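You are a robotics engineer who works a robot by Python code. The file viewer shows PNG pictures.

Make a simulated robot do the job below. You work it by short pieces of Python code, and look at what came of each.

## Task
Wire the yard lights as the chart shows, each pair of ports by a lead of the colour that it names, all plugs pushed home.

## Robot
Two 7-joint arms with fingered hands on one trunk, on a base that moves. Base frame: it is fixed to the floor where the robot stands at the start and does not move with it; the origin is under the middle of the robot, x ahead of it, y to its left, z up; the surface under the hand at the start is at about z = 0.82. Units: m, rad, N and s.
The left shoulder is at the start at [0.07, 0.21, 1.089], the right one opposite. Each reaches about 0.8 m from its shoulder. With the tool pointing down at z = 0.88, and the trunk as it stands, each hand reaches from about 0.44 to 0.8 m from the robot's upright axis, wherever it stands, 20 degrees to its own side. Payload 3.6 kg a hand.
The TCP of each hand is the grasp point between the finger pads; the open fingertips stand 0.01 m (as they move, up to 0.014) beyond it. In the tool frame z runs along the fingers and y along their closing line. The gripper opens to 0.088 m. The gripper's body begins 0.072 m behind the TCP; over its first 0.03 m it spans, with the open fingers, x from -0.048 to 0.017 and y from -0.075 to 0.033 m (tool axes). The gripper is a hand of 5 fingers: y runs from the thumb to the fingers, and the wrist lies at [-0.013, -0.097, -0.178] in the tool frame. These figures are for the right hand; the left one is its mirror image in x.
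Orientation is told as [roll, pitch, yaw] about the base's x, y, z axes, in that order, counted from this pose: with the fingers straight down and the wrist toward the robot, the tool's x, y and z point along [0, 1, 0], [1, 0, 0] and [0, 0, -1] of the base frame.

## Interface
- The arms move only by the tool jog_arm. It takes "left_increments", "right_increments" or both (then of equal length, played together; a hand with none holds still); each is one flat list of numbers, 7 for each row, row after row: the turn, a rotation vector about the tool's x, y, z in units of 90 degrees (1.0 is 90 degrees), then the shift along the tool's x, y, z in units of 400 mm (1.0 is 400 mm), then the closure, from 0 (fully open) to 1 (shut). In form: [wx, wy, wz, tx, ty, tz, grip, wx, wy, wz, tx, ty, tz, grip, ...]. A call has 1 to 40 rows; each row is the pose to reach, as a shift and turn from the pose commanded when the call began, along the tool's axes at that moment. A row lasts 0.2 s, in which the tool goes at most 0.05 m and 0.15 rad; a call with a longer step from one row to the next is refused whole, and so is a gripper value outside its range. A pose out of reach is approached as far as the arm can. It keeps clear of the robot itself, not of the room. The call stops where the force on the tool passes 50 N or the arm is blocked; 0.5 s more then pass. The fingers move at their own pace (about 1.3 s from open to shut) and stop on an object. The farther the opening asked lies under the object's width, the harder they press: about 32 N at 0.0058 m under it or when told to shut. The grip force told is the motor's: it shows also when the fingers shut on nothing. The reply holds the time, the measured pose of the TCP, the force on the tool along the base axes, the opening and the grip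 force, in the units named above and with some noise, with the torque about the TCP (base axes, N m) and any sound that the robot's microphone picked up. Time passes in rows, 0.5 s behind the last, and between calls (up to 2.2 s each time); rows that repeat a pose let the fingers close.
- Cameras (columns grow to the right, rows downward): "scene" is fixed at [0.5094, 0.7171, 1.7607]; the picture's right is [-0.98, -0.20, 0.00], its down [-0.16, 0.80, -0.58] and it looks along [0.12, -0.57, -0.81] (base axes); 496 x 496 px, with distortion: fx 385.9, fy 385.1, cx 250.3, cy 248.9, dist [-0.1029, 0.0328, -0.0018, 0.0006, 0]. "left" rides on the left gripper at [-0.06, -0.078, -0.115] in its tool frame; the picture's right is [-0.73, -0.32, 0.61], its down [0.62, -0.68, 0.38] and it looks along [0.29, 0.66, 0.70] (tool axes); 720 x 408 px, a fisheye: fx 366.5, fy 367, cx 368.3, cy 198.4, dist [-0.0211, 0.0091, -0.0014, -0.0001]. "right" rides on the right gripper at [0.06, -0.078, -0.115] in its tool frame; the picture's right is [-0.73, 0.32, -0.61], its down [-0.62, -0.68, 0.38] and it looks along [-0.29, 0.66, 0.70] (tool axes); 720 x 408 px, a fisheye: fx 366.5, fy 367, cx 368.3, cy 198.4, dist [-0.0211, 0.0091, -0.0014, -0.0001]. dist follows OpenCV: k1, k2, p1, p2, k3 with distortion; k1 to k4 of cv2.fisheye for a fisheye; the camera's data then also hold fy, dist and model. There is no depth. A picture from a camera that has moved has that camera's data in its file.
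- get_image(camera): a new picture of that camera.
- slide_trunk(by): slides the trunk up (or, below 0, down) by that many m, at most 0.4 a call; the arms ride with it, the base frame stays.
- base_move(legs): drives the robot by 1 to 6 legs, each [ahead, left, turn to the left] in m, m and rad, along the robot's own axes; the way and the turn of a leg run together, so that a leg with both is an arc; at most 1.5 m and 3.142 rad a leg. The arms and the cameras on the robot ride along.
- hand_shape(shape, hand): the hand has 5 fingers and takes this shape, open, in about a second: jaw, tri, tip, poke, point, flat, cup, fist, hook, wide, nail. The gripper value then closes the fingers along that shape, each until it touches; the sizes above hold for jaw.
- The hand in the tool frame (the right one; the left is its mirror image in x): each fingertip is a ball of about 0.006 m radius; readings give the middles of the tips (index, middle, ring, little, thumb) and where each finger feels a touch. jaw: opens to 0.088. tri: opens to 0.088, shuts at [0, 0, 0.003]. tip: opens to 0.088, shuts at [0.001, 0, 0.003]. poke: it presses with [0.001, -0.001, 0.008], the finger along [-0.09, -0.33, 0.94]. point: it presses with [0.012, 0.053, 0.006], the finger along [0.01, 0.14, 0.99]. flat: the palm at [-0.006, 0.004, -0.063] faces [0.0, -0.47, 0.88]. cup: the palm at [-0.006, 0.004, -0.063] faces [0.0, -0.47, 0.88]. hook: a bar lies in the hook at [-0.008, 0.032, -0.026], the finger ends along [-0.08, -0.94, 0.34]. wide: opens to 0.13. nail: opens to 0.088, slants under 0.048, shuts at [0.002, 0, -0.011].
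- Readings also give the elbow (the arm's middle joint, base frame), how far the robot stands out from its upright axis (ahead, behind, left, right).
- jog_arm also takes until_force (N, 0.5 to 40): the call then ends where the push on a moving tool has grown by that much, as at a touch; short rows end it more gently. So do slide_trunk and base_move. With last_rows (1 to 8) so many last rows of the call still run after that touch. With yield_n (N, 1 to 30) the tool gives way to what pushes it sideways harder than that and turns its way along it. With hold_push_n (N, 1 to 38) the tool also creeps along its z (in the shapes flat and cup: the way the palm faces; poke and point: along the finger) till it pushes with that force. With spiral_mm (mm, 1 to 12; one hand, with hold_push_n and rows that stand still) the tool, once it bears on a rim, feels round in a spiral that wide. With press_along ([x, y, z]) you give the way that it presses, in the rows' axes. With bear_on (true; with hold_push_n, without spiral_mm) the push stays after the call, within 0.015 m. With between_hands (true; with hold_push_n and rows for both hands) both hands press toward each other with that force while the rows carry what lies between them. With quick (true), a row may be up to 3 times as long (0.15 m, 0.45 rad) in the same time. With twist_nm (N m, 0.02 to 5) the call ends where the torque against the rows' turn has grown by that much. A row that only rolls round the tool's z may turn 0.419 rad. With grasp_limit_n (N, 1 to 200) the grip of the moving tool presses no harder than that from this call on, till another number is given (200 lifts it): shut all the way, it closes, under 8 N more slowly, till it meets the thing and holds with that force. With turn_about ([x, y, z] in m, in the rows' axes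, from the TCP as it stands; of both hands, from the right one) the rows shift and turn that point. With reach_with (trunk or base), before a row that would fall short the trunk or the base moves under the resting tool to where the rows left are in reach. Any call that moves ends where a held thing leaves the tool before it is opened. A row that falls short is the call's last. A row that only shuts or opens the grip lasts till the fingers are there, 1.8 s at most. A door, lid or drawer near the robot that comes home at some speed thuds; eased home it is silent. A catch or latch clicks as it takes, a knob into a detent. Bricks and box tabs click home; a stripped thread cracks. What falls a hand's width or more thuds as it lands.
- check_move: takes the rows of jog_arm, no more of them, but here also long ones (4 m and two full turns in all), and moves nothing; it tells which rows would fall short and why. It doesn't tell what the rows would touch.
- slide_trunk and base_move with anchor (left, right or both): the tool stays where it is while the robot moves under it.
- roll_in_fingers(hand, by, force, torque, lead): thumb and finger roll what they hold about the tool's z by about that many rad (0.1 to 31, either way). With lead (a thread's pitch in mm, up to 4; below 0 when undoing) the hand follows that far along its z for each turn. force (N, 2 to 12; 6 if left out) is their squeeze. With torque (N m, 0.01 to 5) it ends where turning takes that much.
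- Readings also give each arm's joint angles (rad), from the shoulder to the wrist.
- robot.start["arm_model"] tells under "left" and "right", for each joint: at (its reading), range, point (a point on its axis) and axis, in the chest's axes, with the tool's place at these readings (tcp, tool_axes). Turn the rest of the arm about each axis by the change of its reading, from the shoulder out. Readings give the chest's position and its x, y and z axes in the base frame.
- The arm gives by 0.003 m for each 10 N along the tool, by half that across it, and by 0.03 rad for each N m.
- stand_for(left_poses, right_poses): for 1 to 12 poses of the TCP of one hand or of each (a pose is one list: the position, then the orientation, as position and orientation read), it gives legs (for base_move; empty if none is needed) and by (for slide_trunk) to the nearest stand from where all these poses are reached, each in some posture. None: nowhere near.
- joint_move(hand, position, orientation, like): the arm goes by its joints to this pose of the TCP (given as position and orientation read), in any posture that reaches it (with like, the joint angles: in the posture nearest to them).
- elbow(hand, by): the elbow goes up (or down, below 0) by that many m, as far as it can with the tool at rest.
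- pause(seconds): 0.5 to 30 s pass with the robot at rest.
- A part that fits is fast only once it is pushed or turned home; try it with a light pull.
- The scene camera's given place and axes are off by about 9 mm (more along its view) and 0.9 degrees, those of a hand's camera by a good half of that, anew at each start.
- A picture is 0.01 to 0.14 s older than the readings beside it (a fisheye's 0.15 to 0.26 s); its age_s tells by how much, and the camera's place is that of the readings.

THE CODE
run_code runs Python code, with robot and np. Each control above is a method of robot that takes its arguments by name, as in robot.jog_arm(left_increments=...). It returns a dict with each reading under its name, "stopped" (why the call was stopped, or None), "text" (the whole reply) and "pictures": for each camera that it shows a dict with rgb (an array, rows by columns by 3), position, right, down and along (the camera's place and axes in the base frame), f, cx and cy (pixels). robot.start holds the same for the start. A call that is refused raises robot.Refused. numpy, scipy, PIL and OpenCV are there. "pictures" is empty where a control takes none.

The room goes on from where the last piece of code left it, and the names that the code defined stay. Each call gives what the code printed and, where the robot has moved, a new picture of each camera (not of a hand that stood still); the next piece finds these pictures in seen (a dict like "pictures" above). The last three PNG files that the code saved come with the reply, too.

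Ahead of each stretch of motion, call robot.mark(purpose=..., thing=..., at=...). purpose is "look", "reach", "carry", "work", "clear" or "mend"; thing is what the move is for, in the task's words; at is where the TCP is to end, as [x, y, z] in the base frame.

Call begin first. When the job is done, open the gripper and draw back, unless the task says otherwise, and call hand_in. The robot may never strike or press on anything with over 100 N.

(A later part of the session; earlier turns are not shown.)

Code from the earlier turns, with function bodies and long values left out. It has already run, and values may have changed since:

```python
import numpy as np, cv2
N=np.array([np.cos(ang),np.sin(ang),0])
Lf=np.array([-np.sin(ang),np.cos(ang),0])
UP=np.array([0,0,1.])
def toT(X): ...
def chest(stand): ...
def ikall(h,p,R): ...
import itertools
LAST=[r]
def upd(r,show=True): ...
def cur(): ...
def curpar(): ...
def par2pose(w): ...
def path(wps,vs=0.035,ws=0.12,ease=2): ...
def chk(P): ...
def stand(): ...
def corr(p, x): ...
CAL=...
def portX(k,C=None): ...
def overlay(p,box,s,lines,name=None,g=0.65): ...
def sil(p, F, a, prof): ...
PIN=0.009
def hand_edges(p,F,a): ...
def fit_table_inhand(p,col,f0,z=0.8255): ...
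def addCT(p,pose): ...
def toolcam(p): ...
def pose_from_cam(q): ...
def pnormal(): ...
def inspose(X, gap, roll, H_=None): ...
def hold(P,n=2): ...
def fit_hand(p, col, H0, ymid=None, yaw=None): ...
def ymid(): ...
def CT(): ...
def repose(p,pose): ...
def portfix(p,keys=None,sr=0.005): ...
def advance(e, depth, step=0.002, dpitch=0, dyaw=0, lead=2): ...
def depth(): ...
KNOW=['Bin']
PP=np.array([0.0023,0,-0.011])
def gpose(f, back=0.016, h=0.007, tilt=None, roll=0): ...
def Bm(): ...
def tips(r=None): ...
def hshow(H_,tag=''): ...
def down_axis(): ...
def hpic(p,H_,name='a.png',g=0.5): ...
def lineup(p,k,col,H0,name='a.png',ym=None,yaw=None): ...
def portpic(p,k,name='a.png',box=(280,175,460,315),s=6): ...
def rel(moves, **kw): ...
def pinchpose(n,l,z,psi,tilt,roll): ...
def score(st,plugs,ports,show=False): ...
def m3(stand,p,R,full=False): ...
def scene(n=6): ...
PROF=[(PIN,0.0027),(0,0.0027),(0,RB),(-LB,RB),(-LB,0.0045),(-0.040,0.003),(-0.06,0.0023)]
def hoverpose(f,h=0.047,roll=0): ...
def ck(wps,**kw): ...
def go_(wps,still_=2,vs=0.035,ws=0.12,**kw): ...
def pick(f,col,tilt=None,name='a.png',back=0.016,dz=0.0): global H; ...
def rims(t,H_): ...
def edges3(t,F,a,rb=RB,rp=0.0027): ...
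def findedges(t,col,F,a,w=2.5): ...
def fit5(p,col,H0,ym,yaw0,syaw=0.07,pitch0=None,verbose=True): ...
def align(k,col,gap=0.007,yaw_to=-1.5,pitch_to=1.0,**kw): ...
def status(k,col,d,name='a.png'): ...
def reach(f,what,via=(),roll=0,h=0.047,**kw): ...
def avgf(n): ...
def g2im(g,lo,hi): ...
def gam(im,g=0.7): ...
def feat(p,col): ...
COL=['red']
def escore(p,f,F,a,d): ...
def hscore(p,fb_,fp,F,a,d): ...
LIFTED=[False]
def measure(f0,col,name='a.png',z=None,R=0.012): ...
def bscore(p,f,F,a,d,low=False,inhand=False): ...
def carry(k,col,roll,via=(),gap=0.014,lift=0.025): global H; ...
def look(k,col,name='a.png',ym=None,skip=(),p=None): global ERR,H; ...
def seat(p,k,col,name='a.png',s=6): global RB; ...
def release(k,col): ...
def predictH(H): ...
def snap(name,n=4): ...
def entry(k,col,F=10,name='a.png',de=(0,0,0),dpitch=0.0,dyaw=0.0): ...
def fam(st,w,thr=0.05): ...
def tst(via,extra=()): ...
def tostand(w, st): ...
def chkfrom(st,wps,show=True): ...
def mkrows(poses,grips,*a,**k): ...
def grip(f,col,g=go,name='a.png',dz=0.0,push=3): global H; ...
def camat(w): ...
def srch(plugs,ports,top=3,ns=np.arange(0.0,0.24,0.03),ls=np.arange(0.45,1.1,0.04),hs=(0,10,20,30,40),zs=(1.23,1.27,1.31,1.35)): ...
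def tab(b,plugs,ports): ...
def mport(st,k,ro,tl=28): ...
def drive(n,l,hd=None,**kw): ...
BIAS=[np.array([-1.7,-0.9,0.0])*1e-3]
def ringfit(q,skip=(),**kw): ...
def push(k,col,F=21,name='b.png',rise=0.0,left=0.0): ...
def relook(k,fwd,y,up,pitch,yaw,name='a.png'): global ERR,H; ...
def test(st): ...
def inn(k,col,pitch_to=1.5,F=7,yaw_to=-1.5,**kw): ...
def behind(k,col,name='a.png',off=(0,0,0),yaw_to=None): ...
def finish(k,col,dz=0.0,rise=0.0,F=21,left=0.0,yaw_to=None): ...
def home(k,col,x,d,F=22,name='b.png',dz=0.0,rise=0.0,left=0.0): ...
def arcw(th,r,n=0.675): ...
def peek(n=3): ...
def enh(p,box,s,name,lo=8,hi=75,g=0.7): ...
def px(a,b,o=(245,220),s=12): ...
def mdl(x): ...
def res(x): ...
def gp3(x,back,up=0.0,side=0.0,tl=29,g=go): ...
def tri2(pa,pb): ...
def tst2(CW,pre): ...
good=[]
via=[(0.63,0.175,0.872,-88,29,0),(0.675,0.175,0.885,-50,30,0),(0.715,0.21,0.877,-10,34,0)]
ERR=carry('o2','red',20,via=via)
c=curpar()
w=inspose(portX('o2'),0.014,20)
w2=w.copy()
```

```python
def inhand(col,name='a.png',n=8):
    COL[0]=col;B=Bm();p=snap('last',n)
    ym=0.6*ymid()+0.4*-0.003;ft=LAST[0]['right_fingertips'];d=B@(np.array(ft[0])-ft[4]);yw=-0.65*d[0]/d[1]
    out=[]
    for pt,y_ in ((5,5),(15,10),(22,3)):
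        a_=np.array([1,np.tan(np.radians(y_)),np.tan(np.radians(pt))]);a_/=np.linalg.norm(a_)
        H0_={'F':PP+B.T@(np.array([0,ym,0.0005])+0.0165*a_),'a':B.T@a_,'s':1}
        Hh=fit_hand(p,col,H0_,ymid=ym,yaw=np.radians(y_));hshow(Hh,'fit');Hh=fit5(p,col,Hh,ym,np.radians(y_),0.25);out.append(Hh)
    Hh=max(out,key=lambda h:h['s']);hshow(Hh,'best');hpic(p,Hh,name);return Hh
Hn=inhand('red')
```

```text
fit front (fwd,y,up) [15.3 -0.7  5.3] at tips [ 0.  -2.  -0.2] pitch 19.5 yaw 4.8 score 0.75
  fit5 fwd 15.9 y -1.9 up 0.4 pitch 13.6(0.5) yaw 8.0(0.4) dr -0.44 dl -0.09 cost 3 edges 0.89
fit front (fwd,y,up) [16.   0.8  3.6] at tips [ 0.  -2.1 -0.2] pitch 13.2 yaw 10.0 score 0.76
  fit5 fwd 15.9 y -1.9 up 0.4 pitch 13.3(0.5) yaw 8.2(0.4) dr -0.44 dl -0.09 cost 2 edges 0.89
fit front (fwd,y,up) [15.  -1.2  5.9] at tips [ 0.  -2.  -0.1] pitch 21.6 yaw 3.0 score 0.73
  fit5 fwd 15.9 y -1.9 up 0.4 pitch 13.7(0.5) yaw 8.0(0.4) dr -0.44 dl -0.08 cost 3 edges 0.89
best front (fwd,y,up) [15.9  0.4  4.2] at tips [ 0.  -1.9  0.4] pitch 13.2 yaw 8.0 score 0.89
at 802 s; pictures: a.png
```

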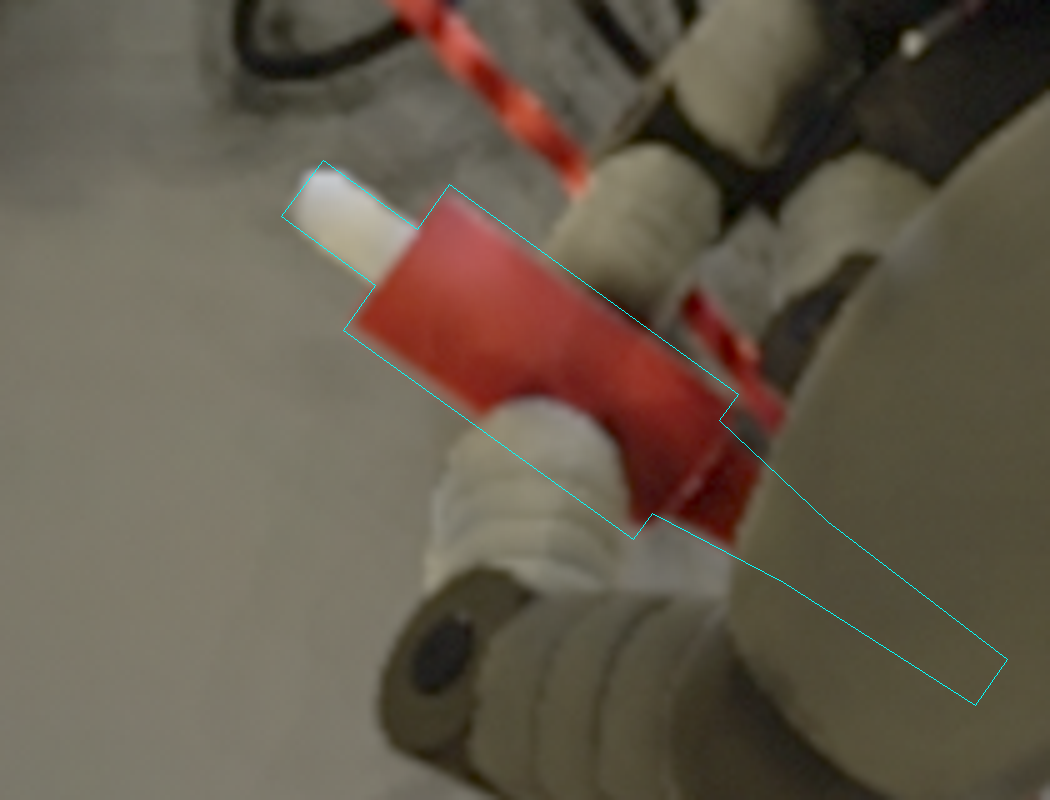

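```python
H=Hn
w=inspose(portX('o2'),0.016,17);print(w);w2=w.copy();w2[0]-=0.02;w2[2]+=0.004
ok=ck([w2,w,w+np.array([0.027,0,0,4,-2,0,0])],vs=0.028,ws=0.1) is not None
if ok:
    go_([w2,w],vs=0.02,ws=0.08);tips()
    H=inhand('red',n=6)
    def look2(k,col,name='a.png'):
        global ERR
        p=snap('last',6);q,ks,x=ringfit(corr(p,CAL['mount']['R']))
        tp,tR=pose_from_cam(q);tip=tp+tR@(H['F']+PIN*H['a']);a=toT(tR@H['a']);X=portX(k);e=toT(X-tip);nn=pnormal()
        ERR=(e,np.degrees(a[1]-nn@Lf),np.degrees(a[2]))
        print('  port - tip (n,l,z) mm',(e*1000).round(1),'axis yaw %.1f pitch %.1f'%ERR[1:],'hand',curpar()[3:6].round(1))
        t=np.linspace(0,2*np.pi,40)[:,None]
        overlay(q,(255,145,465,305),5,[(sil(q,tp+tR@H['F'],tR@H['a'],PROF),(0,255,255)),(X+0.0096*(np.cos(t)*Lf+np.sin(t)*UP),(255,0,255)),(np.array([X,X-0.012*nn]),(255,0,255))],name,0.5)
        return ERR
    look2('o2','red')
```

```text
[ 0.77   0.225  0.854  8.129 17.269 17.785  1.   ]
t 805.5 stop None T [0.7677, 0.2262, 0.8564] F(n,l,z) [ 0.2  0.8 -0.8] M [ 0.02  0.01 -0.01] open 0.0077 gf 4.5 q [ 2.27  1.44  2.56  1.18 -1.37  0.23 -0.79]
   ["right joints allow a turn about the tool's z of: [0.698, 0.0]"]
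  (fwd,y,up) mm from pinch: idx [ 0.5  7.8 -0.5] thumb [ -0.4 -13.1  -0.5] touch [[0.7, 4.8, -0.3], None, None, None, [-0.6, -9.5, 0.6]]
fit front (fwd,y,up) [13.7 -1.4 10.2] at tips [ 0.  -2.7 -0.4] pitch 37.7 yaw 4.2 score 0.62
  fit5 fwd 13.9 y -2.5 up 0.1 pitch 32.8(0.8) yaw 8.0(0.6) dr -0.41 dl -0.28 cost 6 edges 0.83
fit front (fwd,y,up) [13.1 -0.1  7.6] at tips [ 0.  -2.7 -0.2] pitch 30.4 yaw 9.7 score 0.66
  fit5 fwd 13.7 y -2.6 up 0.0 pitch 23.6(0.7) yaw 16.5(0.6) dr -0.36 dl -0.04 cost 7 edges 0.83
fit front (fwd,y,up) [13.6 -1.8 10.7] at tips [ 0.  -2.7 -0.5] pitch 39.3 yaw 2.9 score 0.60
  fit5 fwd 13.9 y -2.5 up 0.1 pitch 32.9(0.8) yaw 7.9(0.6) dr -0.41 dl -0.28 cost 6 edges 0.83
best front (fwd,y,up) [13.9 -0.6  9.1] at tips [ 0.  -2.5  0.1] pitch 32.7 yaw 6.7 score 0.83
  ringfit shift (n,l,z) mm [ 1.5 -0.2  0.4] {'o2': 0.96}
  port - tip (n,l,z) mm [ 19.    0.1 -10.6] axis yaw -4.9 pitch 18.7 hand [ 8.3 17.5 17.6]
at 808 s; pictures: scene, right, a.png
```

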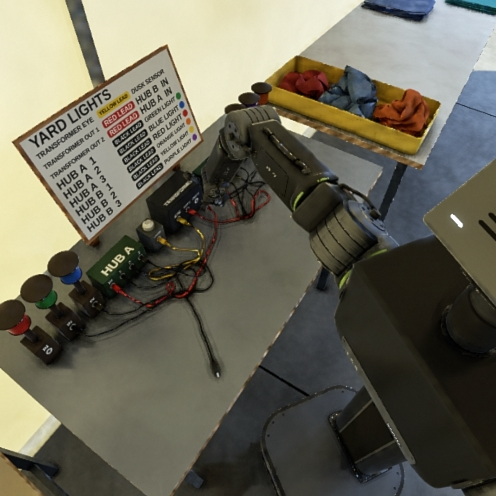

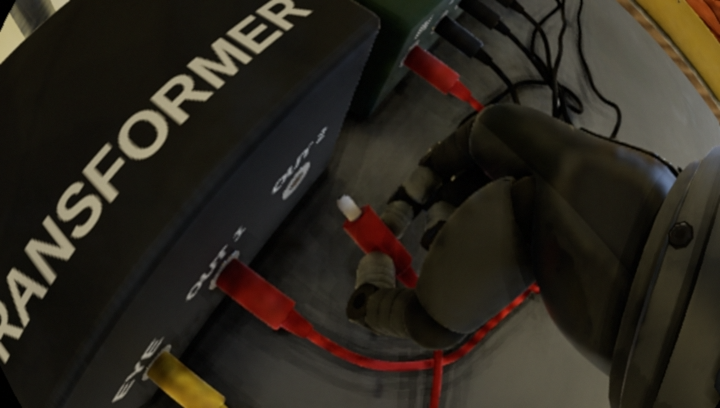

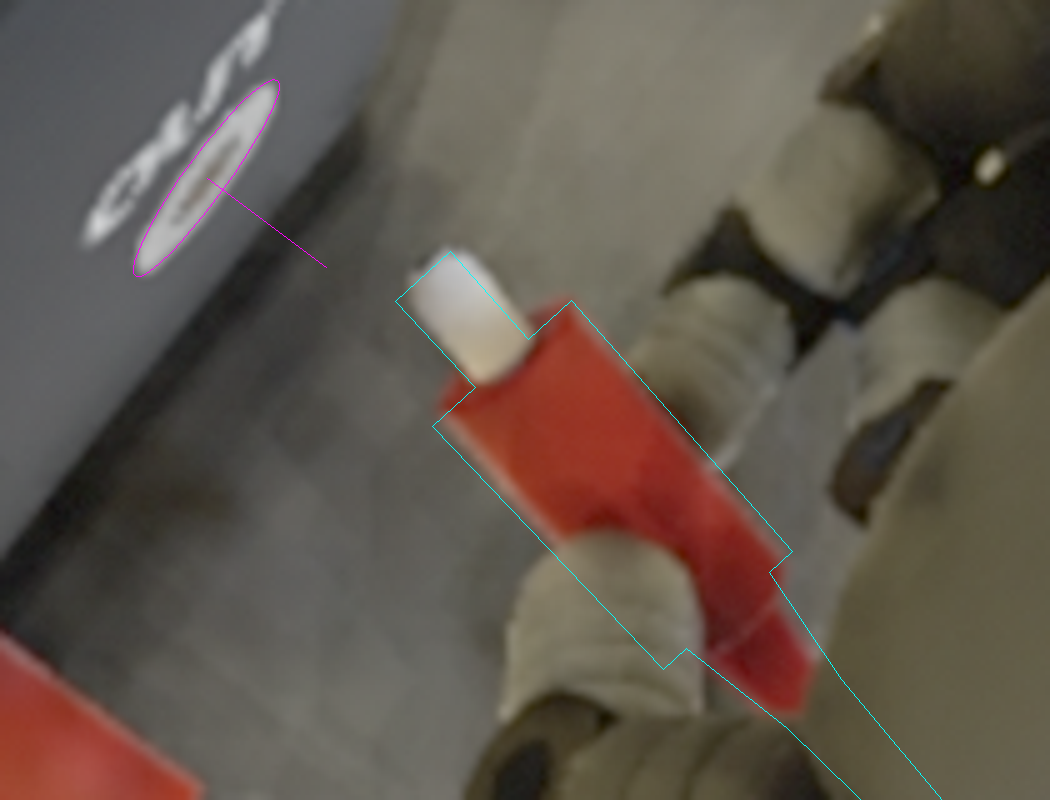

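```python
print(toT(LAST[0]['right_elbow']),stand())
def famq(w,step=1):
    c,C=chest(stand());p,R=par2pose(w);r=ikall('right',C.T@(p-c),C.T@R);Q,mg,E=r
    print(Q.shape,mg.shape,E.shape)
    for b in range(Q.shape[0]):
        for i in range(0,Q.shape[1],step):
            if mg[b,i].min()>-0.05: print(b,i,Q[b,i].round(2),'m %.2f'%mg[b,i].min(),toT(c+C@E[i]).round(2))
famq(curpar(),2)
```

```text
[0.545 0.311 1.292] (np.float64(0.06634747675670154), np.float64(0.5278354121580124), np.float64(54.6899183536924), np.float64(1.294))
(4, 90, 7) (4, 90, 7) (90, 3)
0 16 [-1.03  1.73 -0.49  1.18 -1.28  0.19 -0.82] m 0.12 [0.55 0.32 1.29]
0 18 [-0.7   1.67 -0.7   1.18 -1.46  0.27 -0.75] m 0.45 [0.54 0.3  1.29]
0 20 [ 0.19  1.63 -1.48  1.18 -1.59  0.35 -0.74] m 0.94 [0.53 0.29 1.28]
0 22 [ 1.21  1.66 -2.37  1.18 -1.69  0.43 -0.75] m 0.20 [0.52 0.27 1.28]
0 34 [ 2.18  2.06 -2.61  1.18 -2.17  0.87 -1.02] m -0.05 [0.45 0.22 1.2 ]
0 36 [ 2.26  2.13 -2.57  1.18 -2.24  0.93 -1.08] m -0.00 [0.44 0.23 1.18]
0 38 [ 2.34  2.19 -2.51  1.18 -2.32  0.99 -1.15] m 0.05 [0.43 0.23 1.16]
0 40 [ 2.42  2.25 -2.46  1.18 -2.4   1.05 -1.21] m 0.11 [0.42 0.23 1.15]
0 42 [ 2.49  2.31 -2.4   1.18 -2.48  1.1  -1.28] m 0.17 [0.42 0.24 1.13]
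0 44 [ 2.57  2.36 -2.34  1.18 -2.57  1.15 -1.36] m 0.20 [0.41 0.25 1.11]
0 46 [ 2.65  2.41 -2.27  1.18 -2.65  1.19 -1.43] m 0.15 [0.41 0.26 1.1 ]
0 48 [ 2.73  2.46 -2.21  1.18 -2.74  1.22 -1.51] m 0.11 [0.41 0.28 1.08]
0 50 [ 2.8   2.5  -2.14  1.18 -2.83  1.25 -1.59] m 0.03 [0.41 0.29 1.07]
1 16 [-1.03  1.73 -0.49  1.18  1.87 -0.19  2.32] m 0.12 [0.55 0.32 1.29]
1 18 [-0.7   1.67 -0.7   1.18  1.68 -0.27  2.39] m 0.45 [0.54 0.3  1.29]
1 20 [ 0.19  1.63 -1.48  1.18  1.55 -0.35  2.4 ] m 0.60 [0.53 0.29 1.28]
1 22 [ 1.21  1.66 -2.37  1.18  1.45 -0.43  2.39] m 0.20 [0.52 0.27 1.28]
1 34 [ 2.18  2.06 -2.61  1.18  0.97 -0.87  2.12] m -0.05 [0.45 0.22 1.2 ]
1 36 [ 2.26  2.13 -2.57  1.18  0.9  -0.93  2.06] m -0.00 [0.44 0.23 1.18]
1 38 [ 2.34  2.19 -2.51  1.18  0.82 -0.99  1.99] m 0.05 [0.43 0.23 1.16]
1 40 [ 2.42  2.25 -2.46  1.18  0.74 -1.05  1.93] m 0.11 [0.42 0.23 1.15]
1 42 [ 2.49  2.31 -2.4   1.18  0.66 -1.1   1.86] m 0.17 [0.42 0.24 1.13]
1 44 [ 2.57  2.36 -2.34  1.18  0.57 -1.15  1.79] m 0.20 [0.41 0.25 1.11]
1 46 [ 2.65  2.41 -2.27  1.18  0.49 -1.19  1.71] m 0.15 [0.41 0.26 1.1 ]
1 48 [ 2.73  2.46 -2.21  1.18  0.4  -1.22  1.63] m 0.11 [0.41 0.28 1.08]
1 50 [ 2.8   2.5  -2.14  1.18  0.31 -1.25  1.56] m 0.06 [0.41 0.29 1.07]
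1 52 [ 2.89  2.54 -2.07  1.18  0.22 -1.27  1.47] m 0.02 [0.41 0.31 1.06]
1 54 [ 2.97  2.57 -2.    1.18  0.13 -1.29  1.39] m -0.01 [0.41 0.33 1.05]
2 0 [ 1.31  0.88  2.45  1.18  1.77  0.5  -2.96] m 0.04 [0.58 0.45 1.23]
2 2 [ 1.38  0.94  2.5   1.18  1.68  0.42 -2.99] m 0.01 [0.58 0.44 1.24]
2 4 [ 1.46  1.01  2.56  1.18  1.57  0.34 -3.  ] m 0.00 [0.58 0.43 1.25]
2 6 [ 1.54  1.07  2.61  1.18  1.44  0.26 -2.98] m -0.04 [0.58 0.41 1.26]
2 18 [ 2.44  1.47  2.44  1.18 -1.46  0.27 -0.75] m 0.13 [0.54 0.3  1.29]
2 30 [-1.13  1.21  0.45  1.18 -2.01  0.73 -0.91] m 0.02 [0.47 0.23 1.23]
2 32 [-1.04  1.15  0.49  1.18 -2.09  0.8  -0.97] m 0.11 [0.46 0.23 1.21]
2 34 [-0.96  1.08  0.53  1.18 -2.17  0.87 -1.02] m 0.19 [0.45 0.22 1.2 ]
2 36 [-0.88  1.02  0.58  1.18 -2.24  0.93 -1.08] m 0.27 [0.44 0.23 1.18]
2 38 [-0.8   0.95  0.63  1.18 -2.32  0.99 -1.15] m 0.35 [0.43 0.23 1.16]
2 40 [-0.73  0.89  0.68  1.18 -2.4   1.05 -1.21] m 0.36 [0.42 0.23 1.15]
2 42 [-0.65  0.83  0.74  1.18 -2.48  1.1  -1.28] m 0.31 [0.42 0.24 1.13]
2 44 [-0.57  0.78  0.8   1.18 -2.57  1.15 -1.36] m 0.27 [0.41 0.25 1.11]
2 46 [-0.49  0.73  0.87  1.18 -2.65  1.19 -1.43] m 0.21 [0.41 0.26 1.1 ]
2 48 [-0.42  0.68  0.94  1.18 -2.74  1.22 -1.51] m 0.12 [0.41 0.28 1.08]
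2 50 [-0.34  0.64  1.    1.18 -2.83  1.25 -1.59] m 0.03 [0.41 0.29 1.07]
2 62 [ 0.16  0.48  1.45  1.18  2.91  1.27 -2.08] m -0.05 [0.44 0.4  1.04]
2 64 [ 0.25  0.48  1.53  1.18  2.82  1.25 -2.16] m 0.04 [0.45 0.42 1.04]
2 66 [ 0.33  0.48  1.6   1.18  2.73  1.22 -2.24] m 0.13 [0.46 0.43 1.05]
2 68 [ 0.42  0.48  1.68  1.18  2.64  1.18 -2.32] m 0.22 [0.47 0.45 1.06]
2 70 [ 0.5   0.49  1.76  1.18  2.56  1.14 -2.39] m 0.27 [0.49 0.46 1.07]
2 72 [ 0.59  0.51  1.83  1.18  2.47  1.1  -2.46] m 0.32 [0.5  0.47 1.08]
2 74 [ 0.67  0.53  1.91  1.18  2.39  1.04 -2.53] m 0.37 [0.51 0.48 1.09]
2 76 [ 0.75  0.56  1.98  1.18  2.31  0.99 -2.6 ] m 0.40 [0.52 0.48 1.11]
2 78 [ 0.84  0.59  2.06  1.18  2.24  0.93 -2.66] m 0.34 [0.53 0.49 1.12]
2 80 [ 0.92  0.63  2.13  1.18  2.16  0.86 -2.72] m 0.28 [0.54 0.49 1.14]
2 82 [ 1.    0.68  2.2   1.18  2.08  0.79 -2.78] m 0.22 [0.55 0.49 1.16]
2 84 [ 1.07  0.72  2.26  1.18  2.01  0.72 -2.83] m 0.17 [0.56 0.48 1.18]
2 86 [ 1.15  0.77  2.33  1.18  1.93  0.65 -2.88] m 0.12 [0.57 0.47 1.19]
2 88 [ 1.23  0.83  2.39  1.18  1.85  0.57 -2.92] m 0.08 [0.57 0.47 1.21]
3 0 [ 1.31  0.88  2.45  1.18 -1.37 -0.5   0.18] m 0.12 [0.58 0.45 1.23]
3 2 [ 1.38  0.94  2.5   1.18 -1.46 -0.42  0.15] m 0.06 [0.58 0.44 1.24]
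3 4 [ 1.46  1.01  2.56  1.18 -1.57 -0.34  0.14] m 0.01 [0.58 0.43 1.25]
3 6 [ 1.54  1.07  2.61  1.18 -1.7  -0.26  0.16] m -0.04 [0.58 0.41 1.26]
3 18 [ 2.44  1.47  2.44  1.18  1.68 -0.27  2.39] m 0.13 [0.54 0.3  1.29]
3 30 [-1.13  1.21  0.45  1.18  1.13 -0.73  2.23] m 0.02 [0.47 0.23 1.23]
3 32 [-1.04  1.15  0.49  1.18  1.05 -0.8   2.18] m 0.11 [0.46 0.23 1.21]
3 34 [-0.96  1.08  0.53  1.18  0.97 -0.87  2.12] m 0.19 [0.45 0.22 1.2 ]
3 36 [-0.88  1.02  0.58  1.18  0.9  -0.93  2.06] m 0.27 [0.44 0.23 1.18]
3 38 [-0.8   0.95  0.63  1.18  0.82 -0.99  1.99] m 0.35 [0.43 0.23 1.16]
3 40 [-0.73  0.89  0.68  1.18  0.74 -1.05  1.93] m 0.36 [0.42 0.23 1.15]
3 42 [-0.65  0.83  0.74  1.18  0.66 -1.1   1.86] m 0.31 [0.42 0.24 1.13]
3 44 [-0.57  0.78  0.8   1.18  0.57 -1.15  1.79] m 0.27 [0.41 0.25 1.11]
3 46 [-0.49  0.73  0.87  1.18  0.49 -1.19  1.71] m 0.23 [0.41 0.26 1.1 ]
3 48 [-0.42  0.68  0.94  1.18  0.4  -1.22  1.63] m 0.19 [0.41 0.28 1.08]
3 50 [-0.34  0.64  1.    1.18  0.31 -1.25  1.56] m 0.16 [0.41 0.29 1.07]
3 52 [-0.26  0.6   1.07  1.18  0.22 -1.27  1.47] m 0.14 [0.41 0.31 1.06]
3 54 [-0.17  0.57  1.15  1.18  0.13 -1.29  1.39] m 0.13 [0.41 0.33 1.05]
3 56 [-0.09  0.54  1.22  1.18  0.04 -1.29  1.31] m 0.12 [0.42 0.35 1.04]
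3 58 [-0.01  0.51  1.29  1.18 -0.05 -1.29  1.23] m 0.12 [0.42 0.36 1.04]
3 60 [ 0.08  0.5   1.37  1.18 -0.14 -1.28  1.14] m 0.13 [0.43 0.38 1.04]
3 62 [ 0.16  0.48  1.45  1.18 -0.23 -1.27  1.06] m 0.14 [0.44 0.4  1.04]
3 64 [ 0.25  0.48  1.53  1.18 -0.32 -1.25  0.98] m 0.17 [0.45 0.42 1.04]
3 66 [ 0.33  0.48  1.6   1.18 -0.41 -1.22  0.9 ] m 0.20 [0.46 0.43 1.05]
3 68 [ 0.42  0.48  1.68  1.18 -0.5  -1.18  0.83] m 0.23 [0.47 0.45 1.06]
3 70 [ 0.5   0.49  1.76  1.18 -0.58 -1.14  0.75] m 0.27 [0.49 0.46 1.07]
3 72 [ 0.59  0.51  1.83  1.18 -0.67 -1.1   0.68] m 0.32 [0.5  0.47 1.08]
3 74 [ 0.67  0.53  1.91  1.18 -0.75 -1.04  0.61] m 0.37 [0.51 0.48 1.09]
3 76 [ 0.75  0.56  1.98  1.18 -0.83 -0.99  0.54] m 0.43 [0.52 0.48 1.11]
3 78 [ 0.84  0.59  2.06  1.18 -0.91 -0.93  0.48] m 0.49 [0.53 0.49 1.12]
3 80 [ 0.92  0.63  2.13  1.18 -0.98 -0.86  0.42] m 0.44 [0.54 0.49 1.14]
3 82 [ 1.    0.68  2.2   1.18 -1.06 -0.79  0.36] m 0.37 [0.55 0.49 1.16]
3 84 [ 1.07  0.72  2.26  1.18 -1.14 -0.72  0.31] m 0.30 [0.56 0.48 1.18]
3 86 [ 1.15  0.77  2.33  1.18 -1.21 -0.65  0.26] m 0.24 [0.57 0.47 1.19]
3 88 [ 1.23  0.83  2.39  1.18 -1.29 -0.57  0.22] m 0.18 [0.57 0.47 1.21]
at 808 s; pictures: none, as the robot has not moved
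```

```python
def inhand2(col,Hs,n=8,name='a.png'):
    B=Bm();p=snap('last',n);ym=0.6*ymid()+0.4*-0.003;a_=B@Hs['a'];yw=a_[1]/a_[0]
    Hh=fit5(p,col,Hs,ym,yw,0.3);Hh=fit5(p,col,Hh,ym,yw,0.3);hshow(Hh,'in hand');return Hh
e,yw,pt=ERR
mv=(e[0]-0.0045,e[1],e[2]-0.0003)
p0,R0_=cur();nn=pnormal();ll=np.cross(UP,nn)
test_=[(0.4*mv[0],0.6*mv[1],0.6*mv[2]),mv,(mv[0]+0.007,mv[1],mv[2]),(mv[0]+0.012,mv[1]-0.002,mv[2]+0.008),(mv[0]+0.02,mv[1]-0.002,mv[2]+0.008),(mv[0]-0.01,mv[1]-0.002,mv[2]+0.009),(mv[0]+0.02,mv[1]-0.002,mv[2]+0.011)]
t=robot.check_move(right_increments=mkrows([(p0+m[0]*nn+m[1]*ll+m[2]*UP,R0_) for m in test_],[1.0]*len(test_)))['text'].split('\n')[0];print(t[:300])
```

```text
every row is in reach
at 808 s; pictures: scene
```

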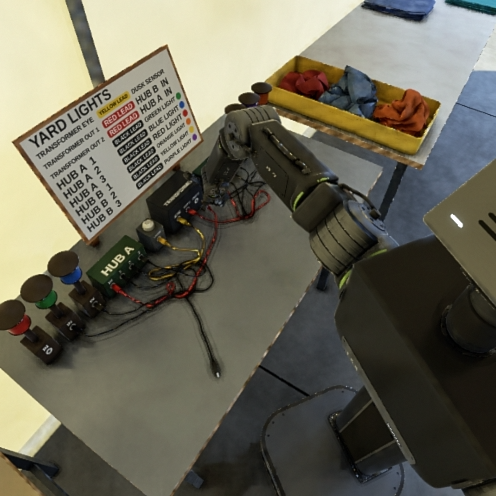

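```python
mv=(e[0]-0.0055,e[1],e[2]-0.0003)
r=rel([(0.25*mv[0],0.4*mv[1],0.4*mv[2],1.0),(0.6*mv[0],0.85*mv[1],0.85*mv[2],1.0),mv+(1.0,),mv+(1.0,),mv+(1.0,)]);tips()
H=inhand2('red',H);look2('o2','red')
```

```text
t 809.5 stop None T [0.7816, 0.2243, 0.8455] F(n,l,z) [-0.5  0.7  0.6] M [-0.02  0.02 -0.02] open 0.0075 gf 4.2 q [ 2.48  1.59  2.58  1.06 -1.49  0.39 -0.9 ]
   ["right joints allow a turn about the tool's z of: [0.524, -0.175]"]
  (fwd,y,up) mm from pinch: idx [ 0.9  9.8 -1.1] thumb [ -0.4 -13.1  -0.5] touch [[0.5, 5.2, -0.7], None, None, None, [-0.0, -8.1, 0.2]]
  fit5 fwd 13.5 y -2.0 up -0.7 pitch 24.8(0.7) yaw 16.2(0.5) dr -0.31 dl -0.08 cost 6 edges 0.83
  fit5 fwd 13.5 y -2.1 up -0.7 pitch 23.5(0.7) yaw 17.4(0.5) dr -0.31 dl -0.01 cost 6 edges 0.84
in hand front (fwd,y,up) [13.5  2.1  5.1] at tips [ 0.  -2.1 -0.7] pitch 22.5 yaw 16.0 score 0.84
  ringfit shift (n,l,z) mm [ 1.5  1.5 -0.4] {'o2': 0.79}
  port - tip (n,l,z) mm [5.8 2.7 7.4] axis yaw -10.6 pitch 6.9 hand [ 8.3 17.4 17.8]
at 809 s; pictures: scene, right, a.png
```

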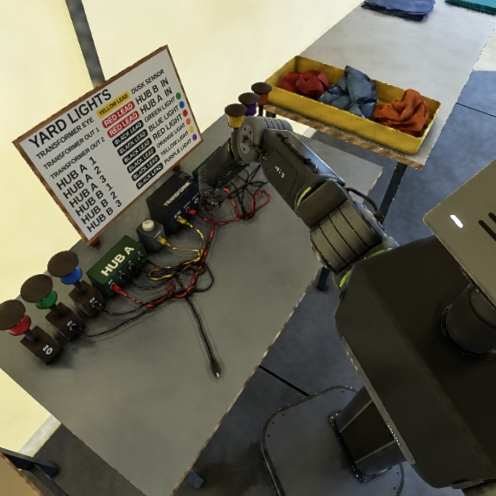

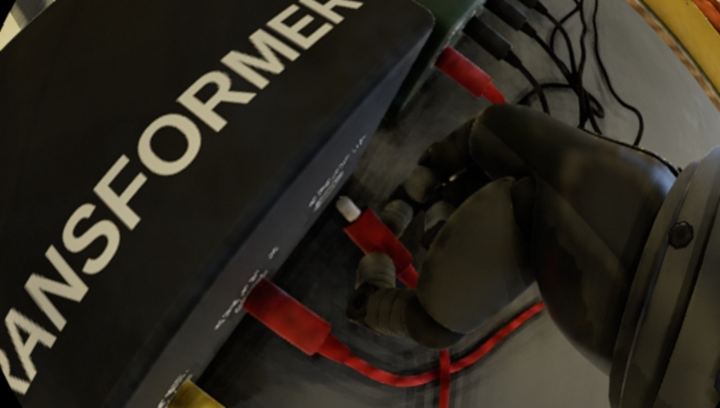

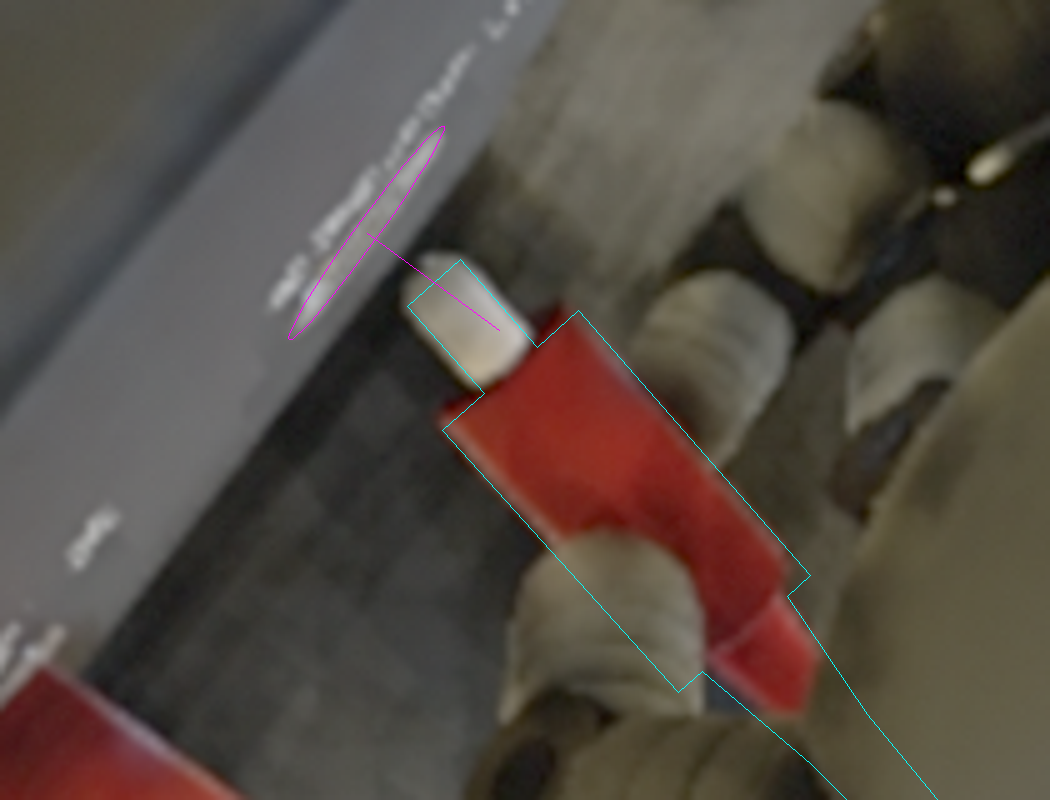

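```python
p=snap('last',24);q,ks,x=ringfit(corr(p,CAL['mount']['R']));tp,tR=pose_from_cam(q);B=Bm()
def Hof(L,y,up,pt,yw):
    a_=np.array([np.cos(np.radians(pt))*np.cos(np.radians(yw)),np.sin(np.radians(yw)),np.sin(np.radians(pt))*np.cos(np.radians(yw))])
    return {'F':PP+B.T@(np.array([0,y,up])*1e-3+L*1e-3*a_),'a':B.T@a_,'s':1}
def circ(Hh,d,r,n=60):
    F_=tp+tR@Hh['F'];a_=tR@Hh['a'];e1=np.cross(a_,UP);e1/=np.linalg.norm(e1);e2=np.cross(a_,e1);t=np.linspace(0,2*np.pi,n)[:,None]
    return F_+d*a_+r*(np.cos(t)*e1+np.sin(t)*e2)
BOX=(325,185,430,295)
H1_=Hof(16.6,-2.4,0.0,32.7,6.7);H2_=Hof(15.2,-2.1,-0.7,23.5,16)
overlay(q,BOX,10,[],'a.png',0.55)
overlay(q,BOX,10,[(circ(H1_,d,r),(0,255,255)) for d,r in ((0,0.0066),(-0.028,0.0066),(0,0.0027))]+[(circ(H2_,d,r),(255,255,0)) for d,r in ((0,0.0066),(-0.028,0.0066),(0,0.0027))],'b.png',0.55)
```

```text
ringfit shift (n,l,z) mm [ 1.5  1.7 -0. ] {'o2': 0.79}
at 809 s; pictures: a.png, b.png
```

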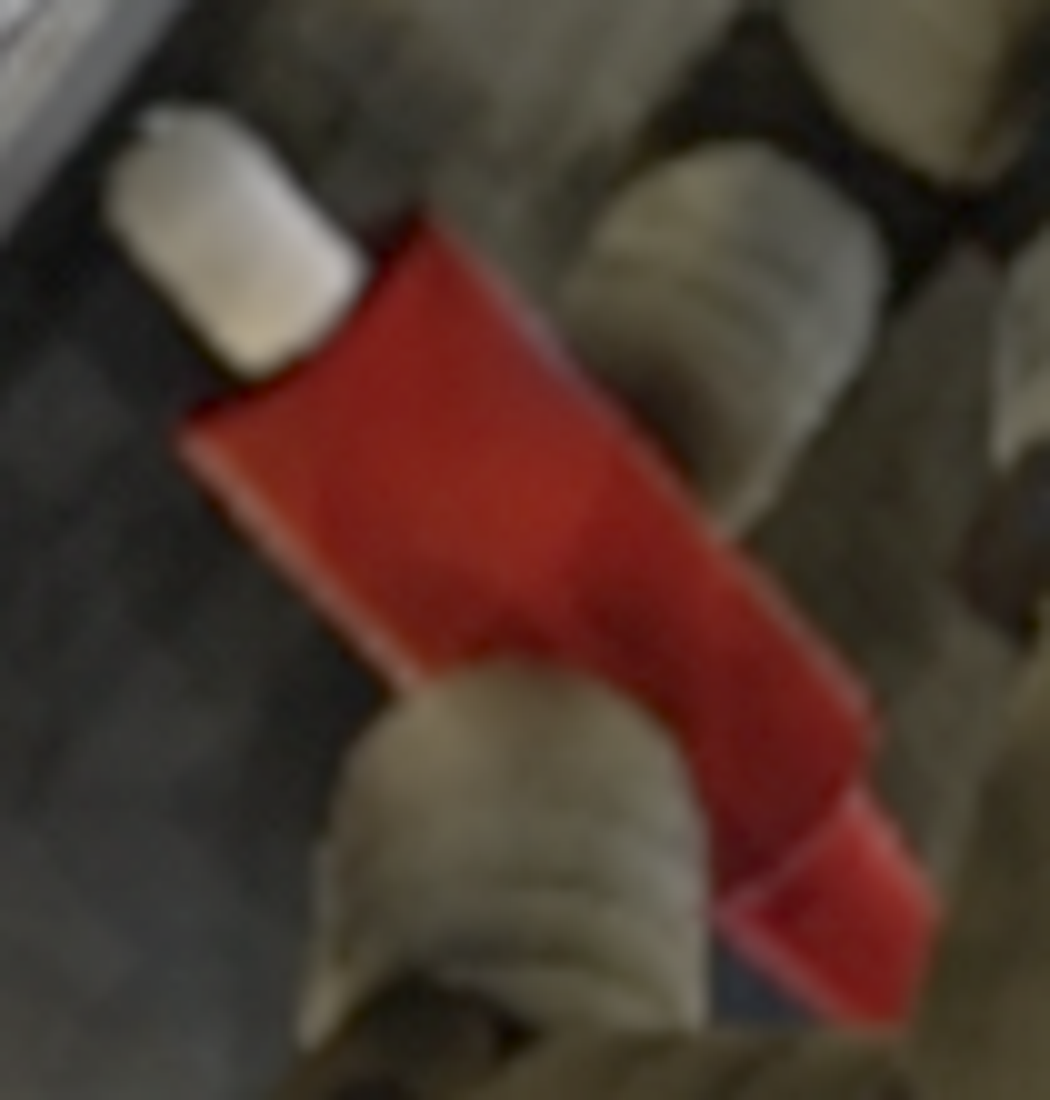

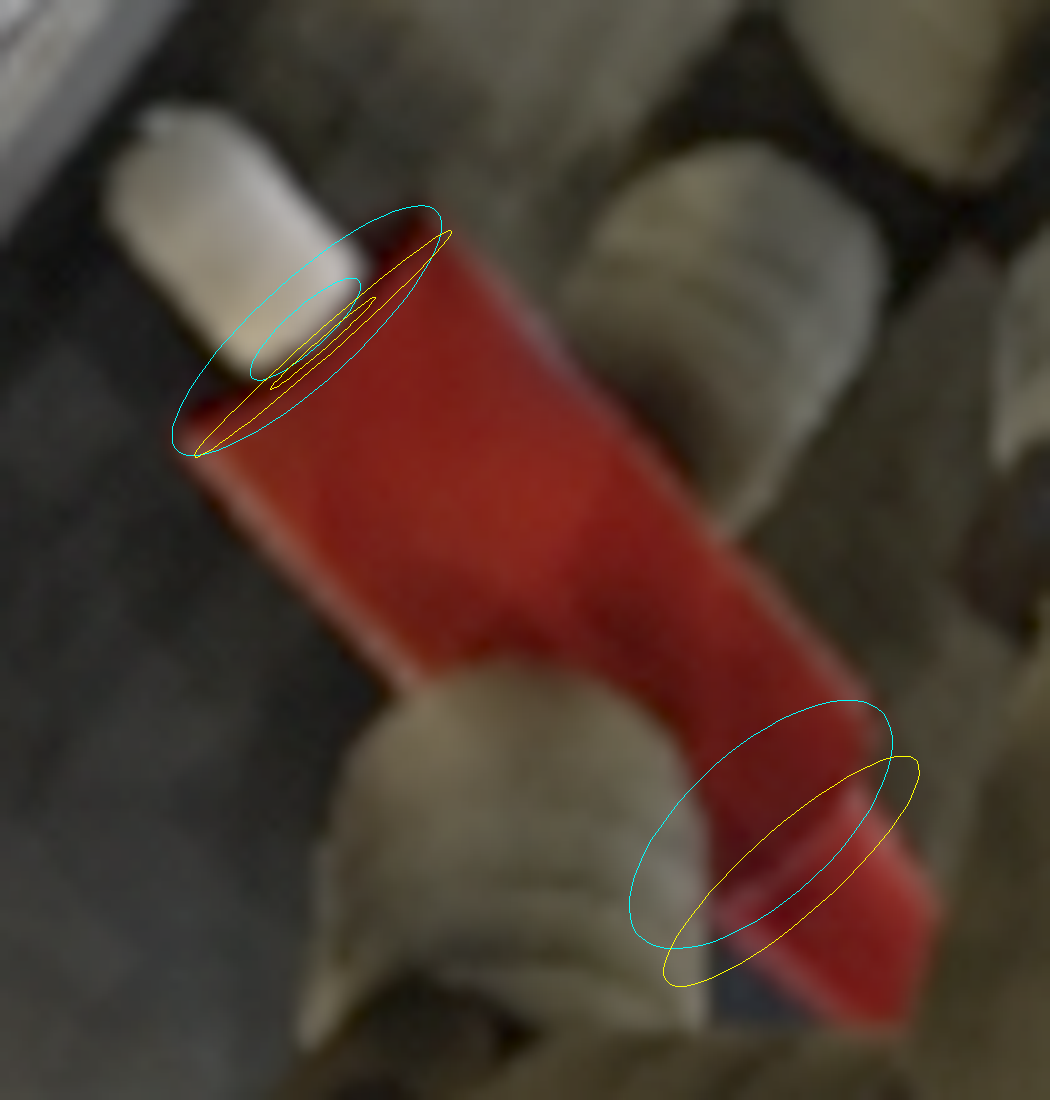

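```python
H=Hof(17.2,-2.3,-0.2,32,7.0)
overlay(q,BOX,10,[(circ(H,d,r),(0,255,255)) for d,r in ((0,0.0066),(-0.028,0.0066),(0,0.0027),(0.009,0.0027))],'b.png',0.55)
look2('o2','red')
```

```text
ringfit shift (n,l,z) mm [ 1.5  1.5 -0.4] {'o2': 0.79}
  port - tip (n,l,z) mm [4.5 0.4 1.7] axis yaw -4.9 pitch 17.6 hand [ 8.3 17.4 17.8]
at 809 s; pictures: b.png, a.png
```

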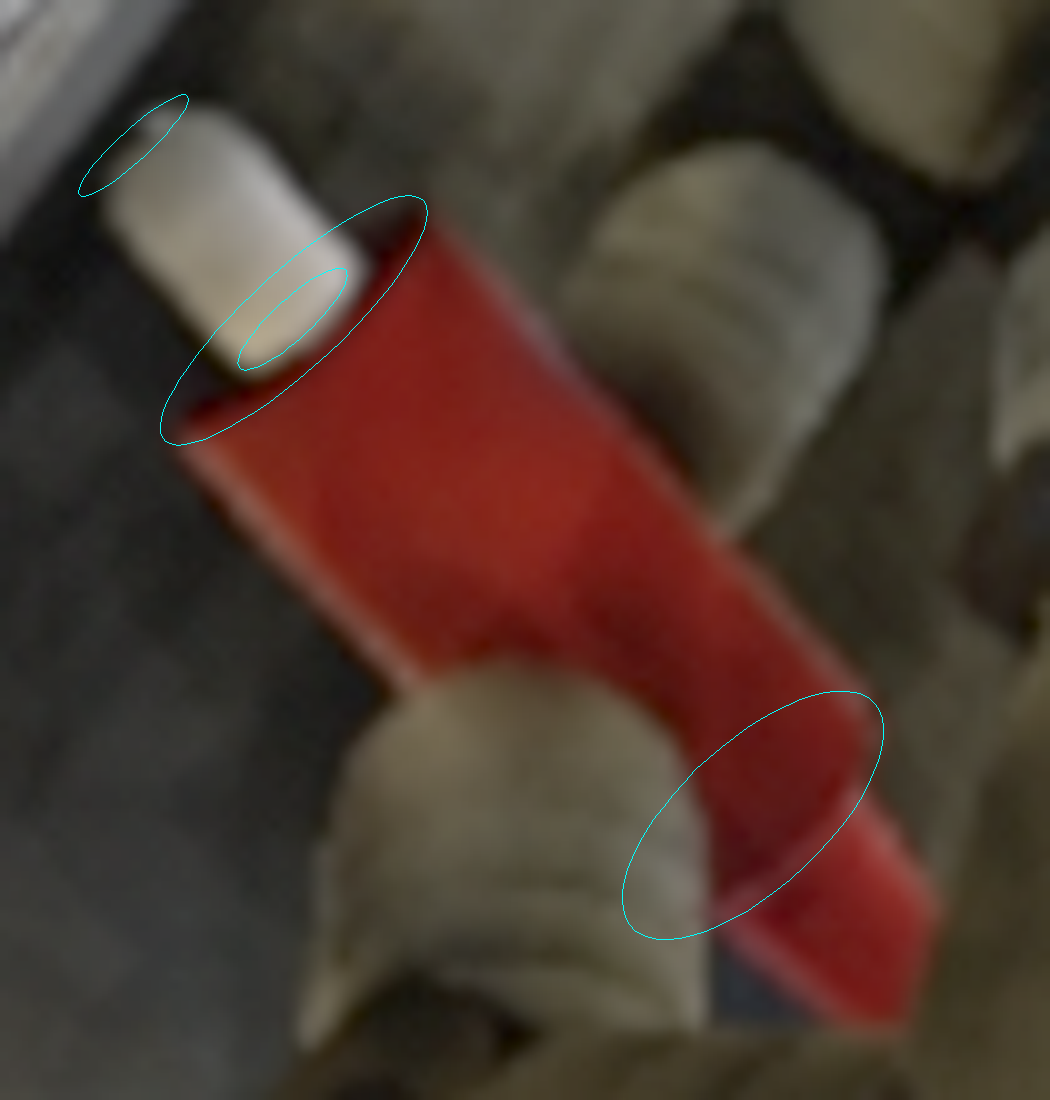

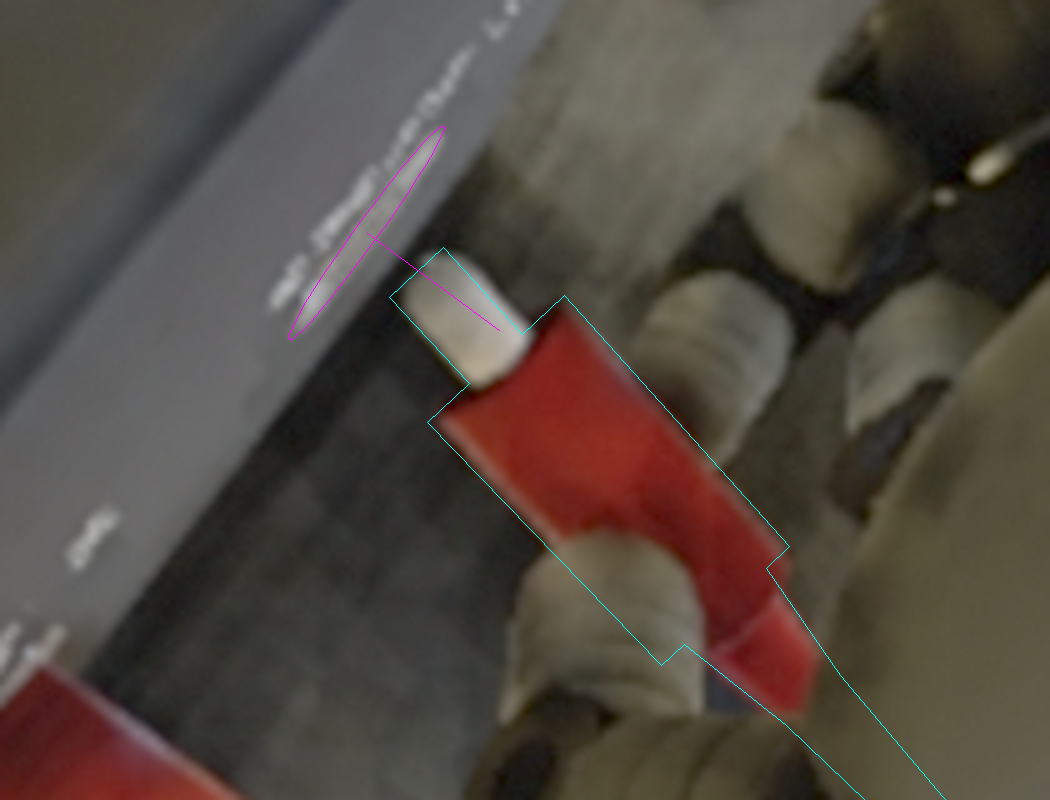

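```python
robot.mark(purpose='work',thing='red lead plug into OUT 2',at=(cur()[0]+0.017*N+0.008*UP).tolist())
KNOW[0]='o2';PE0=cur()[0].copy()
mv=[(0.0015,0.0008,0.0012),(0.003,0.0009,0.0016),(0.0045,0.0009,0.0016),(0.006,0.0009,0.0018),(0.0075,0.0008,0.0024),(0.0075,0.0008,0.0024)]
r=rel([m+(1.0,) for m in mv],until_force=2.5);tips();print(toT(cur()[0]-PE0)*1000)
p=snap('last',8);q=corr(p,CAL['mount']['R']);overlay(q,(305,165,430,295),8,[],'a.png',0.55)
```

```text
t 811.4 stop stopped in row 6 (right hand): the force on the tool changed by as much as was asked; the commanded pose now lies on the row's line, as far along as the tool got T [0.7892, 0.2271, 0.8465] F(n,l,z) [-2.1  0.4 -0.8] M [-0.02 -0.02 -0.03] open 0.0075 gf 6.9 q [ 2.53  1.61  2.58  1.02 -1.48  0.42 -0.95]
   ["right joints allow a turn about the tool's z of: [0.349, -0.175]", "stopped in row 6 (right hand): the force on the tool changed by as much as was asked; the commanded pose now lies on the row's line, as far along as the tool got"]
  (fwd,y,up) mm from pinch: idx [ 1.2  8.2 -0.6] thumb [  0.1 -11.4  -0.5] touch [[1.3, 5.2, -0.8], None, None, None, [-0.8, -8.0, -0.6]]
[7.598 2.809 1.   ]
at 811 s; pictures: scene, right, a.png
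```

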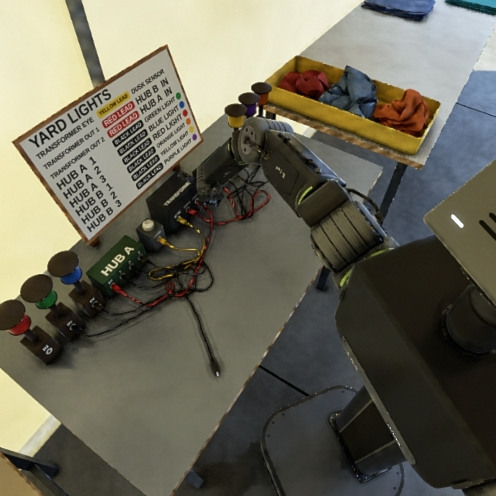

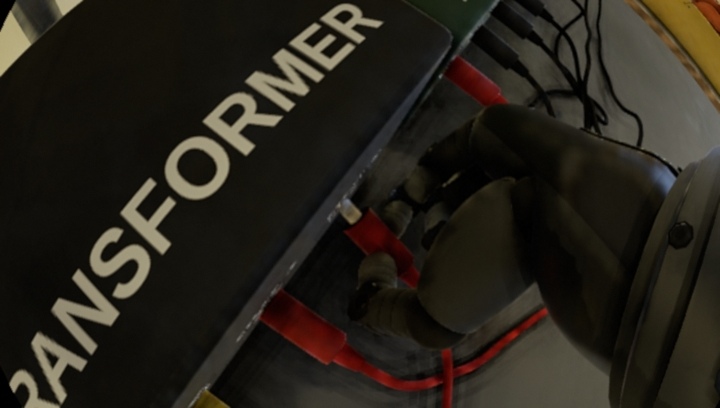

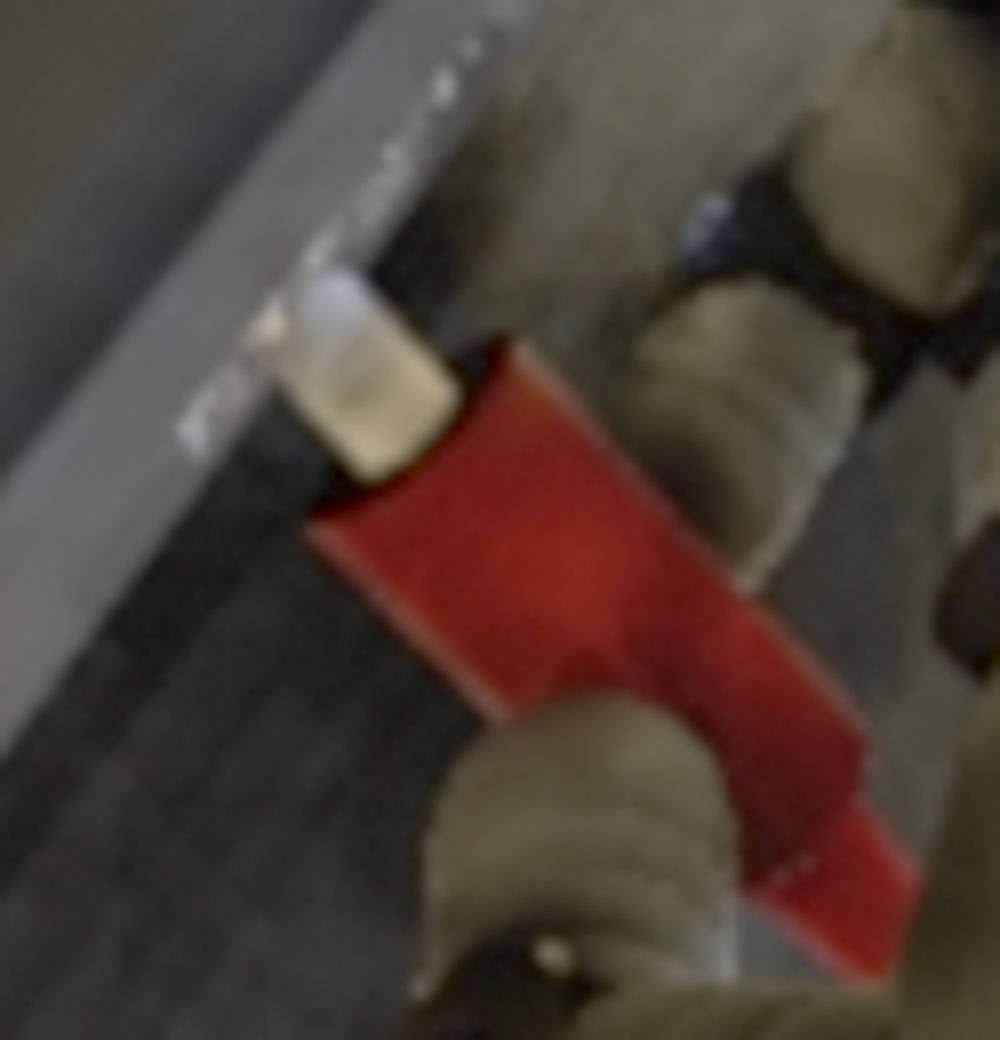

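```python
PE1=cur()[0].copy()
mv=[(0.0,-0.0006,0.002),(0.0,-0.0012,0.004),(0.0005,-0.0018,0.006),(0.0015,-0.0024,0.0075),(0.003,-0.0026,0.008),(0.0045,-0.0026,0.008),(0.006,-0.0026,0.008),(0.0075,-0.0026,0.008),(0.009,-0.0026,0.008)]
r=rel([m+(1.0,) for m in mv],until_force=4.0);tips();print(toT(cur()[0]-PE1)*1000)
p=snap('last',8);q=corr(p,CAL['mount']['R']);overlay(q,(305,165,430,295),8,[],'a.png',0.55)
p0,R0_=cur();print('pinch-port',toT(p0+R0_@PP-portX('o2'))*1000)
```

```text
t 813.4 stop stopped in row 8 (right hand): the force on the tool changed by as much as was asked; the commanded pose now lies on the row's line, as far along as the tool got T [0.792, 0.2249, 0.8539] F(n,l,z) [-2.9 -1.2 -1. ] M [-0.01 -0.05 -0.01] open 0.0074 gf 10.1 q [ 2.52  1.59  2.57  1.02 -1.42  0.41 -0.98]
   ["right joints allow a turn about the tool's z of: [0.349, -0.175]", "stopped in row 8 (right hand): the force on the tool changed by as much as was asked; the commanded pose now lies on the row's line, as far along as the tool got"]
  (fwd,y,up) mm from pinch: idx [0.4 8.  0.3] thumb [ -1.  -12.4   0.7] touch [[2.8, 5.5, -1.8], None, None, None, [0.3, -7.7, -2.5]]
[ 2.791 -2.249  7.4  ]
pinch-port [-19.359  -1.749  -1.25 ]
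at 814 s; pictures: scene, right, a.png
```

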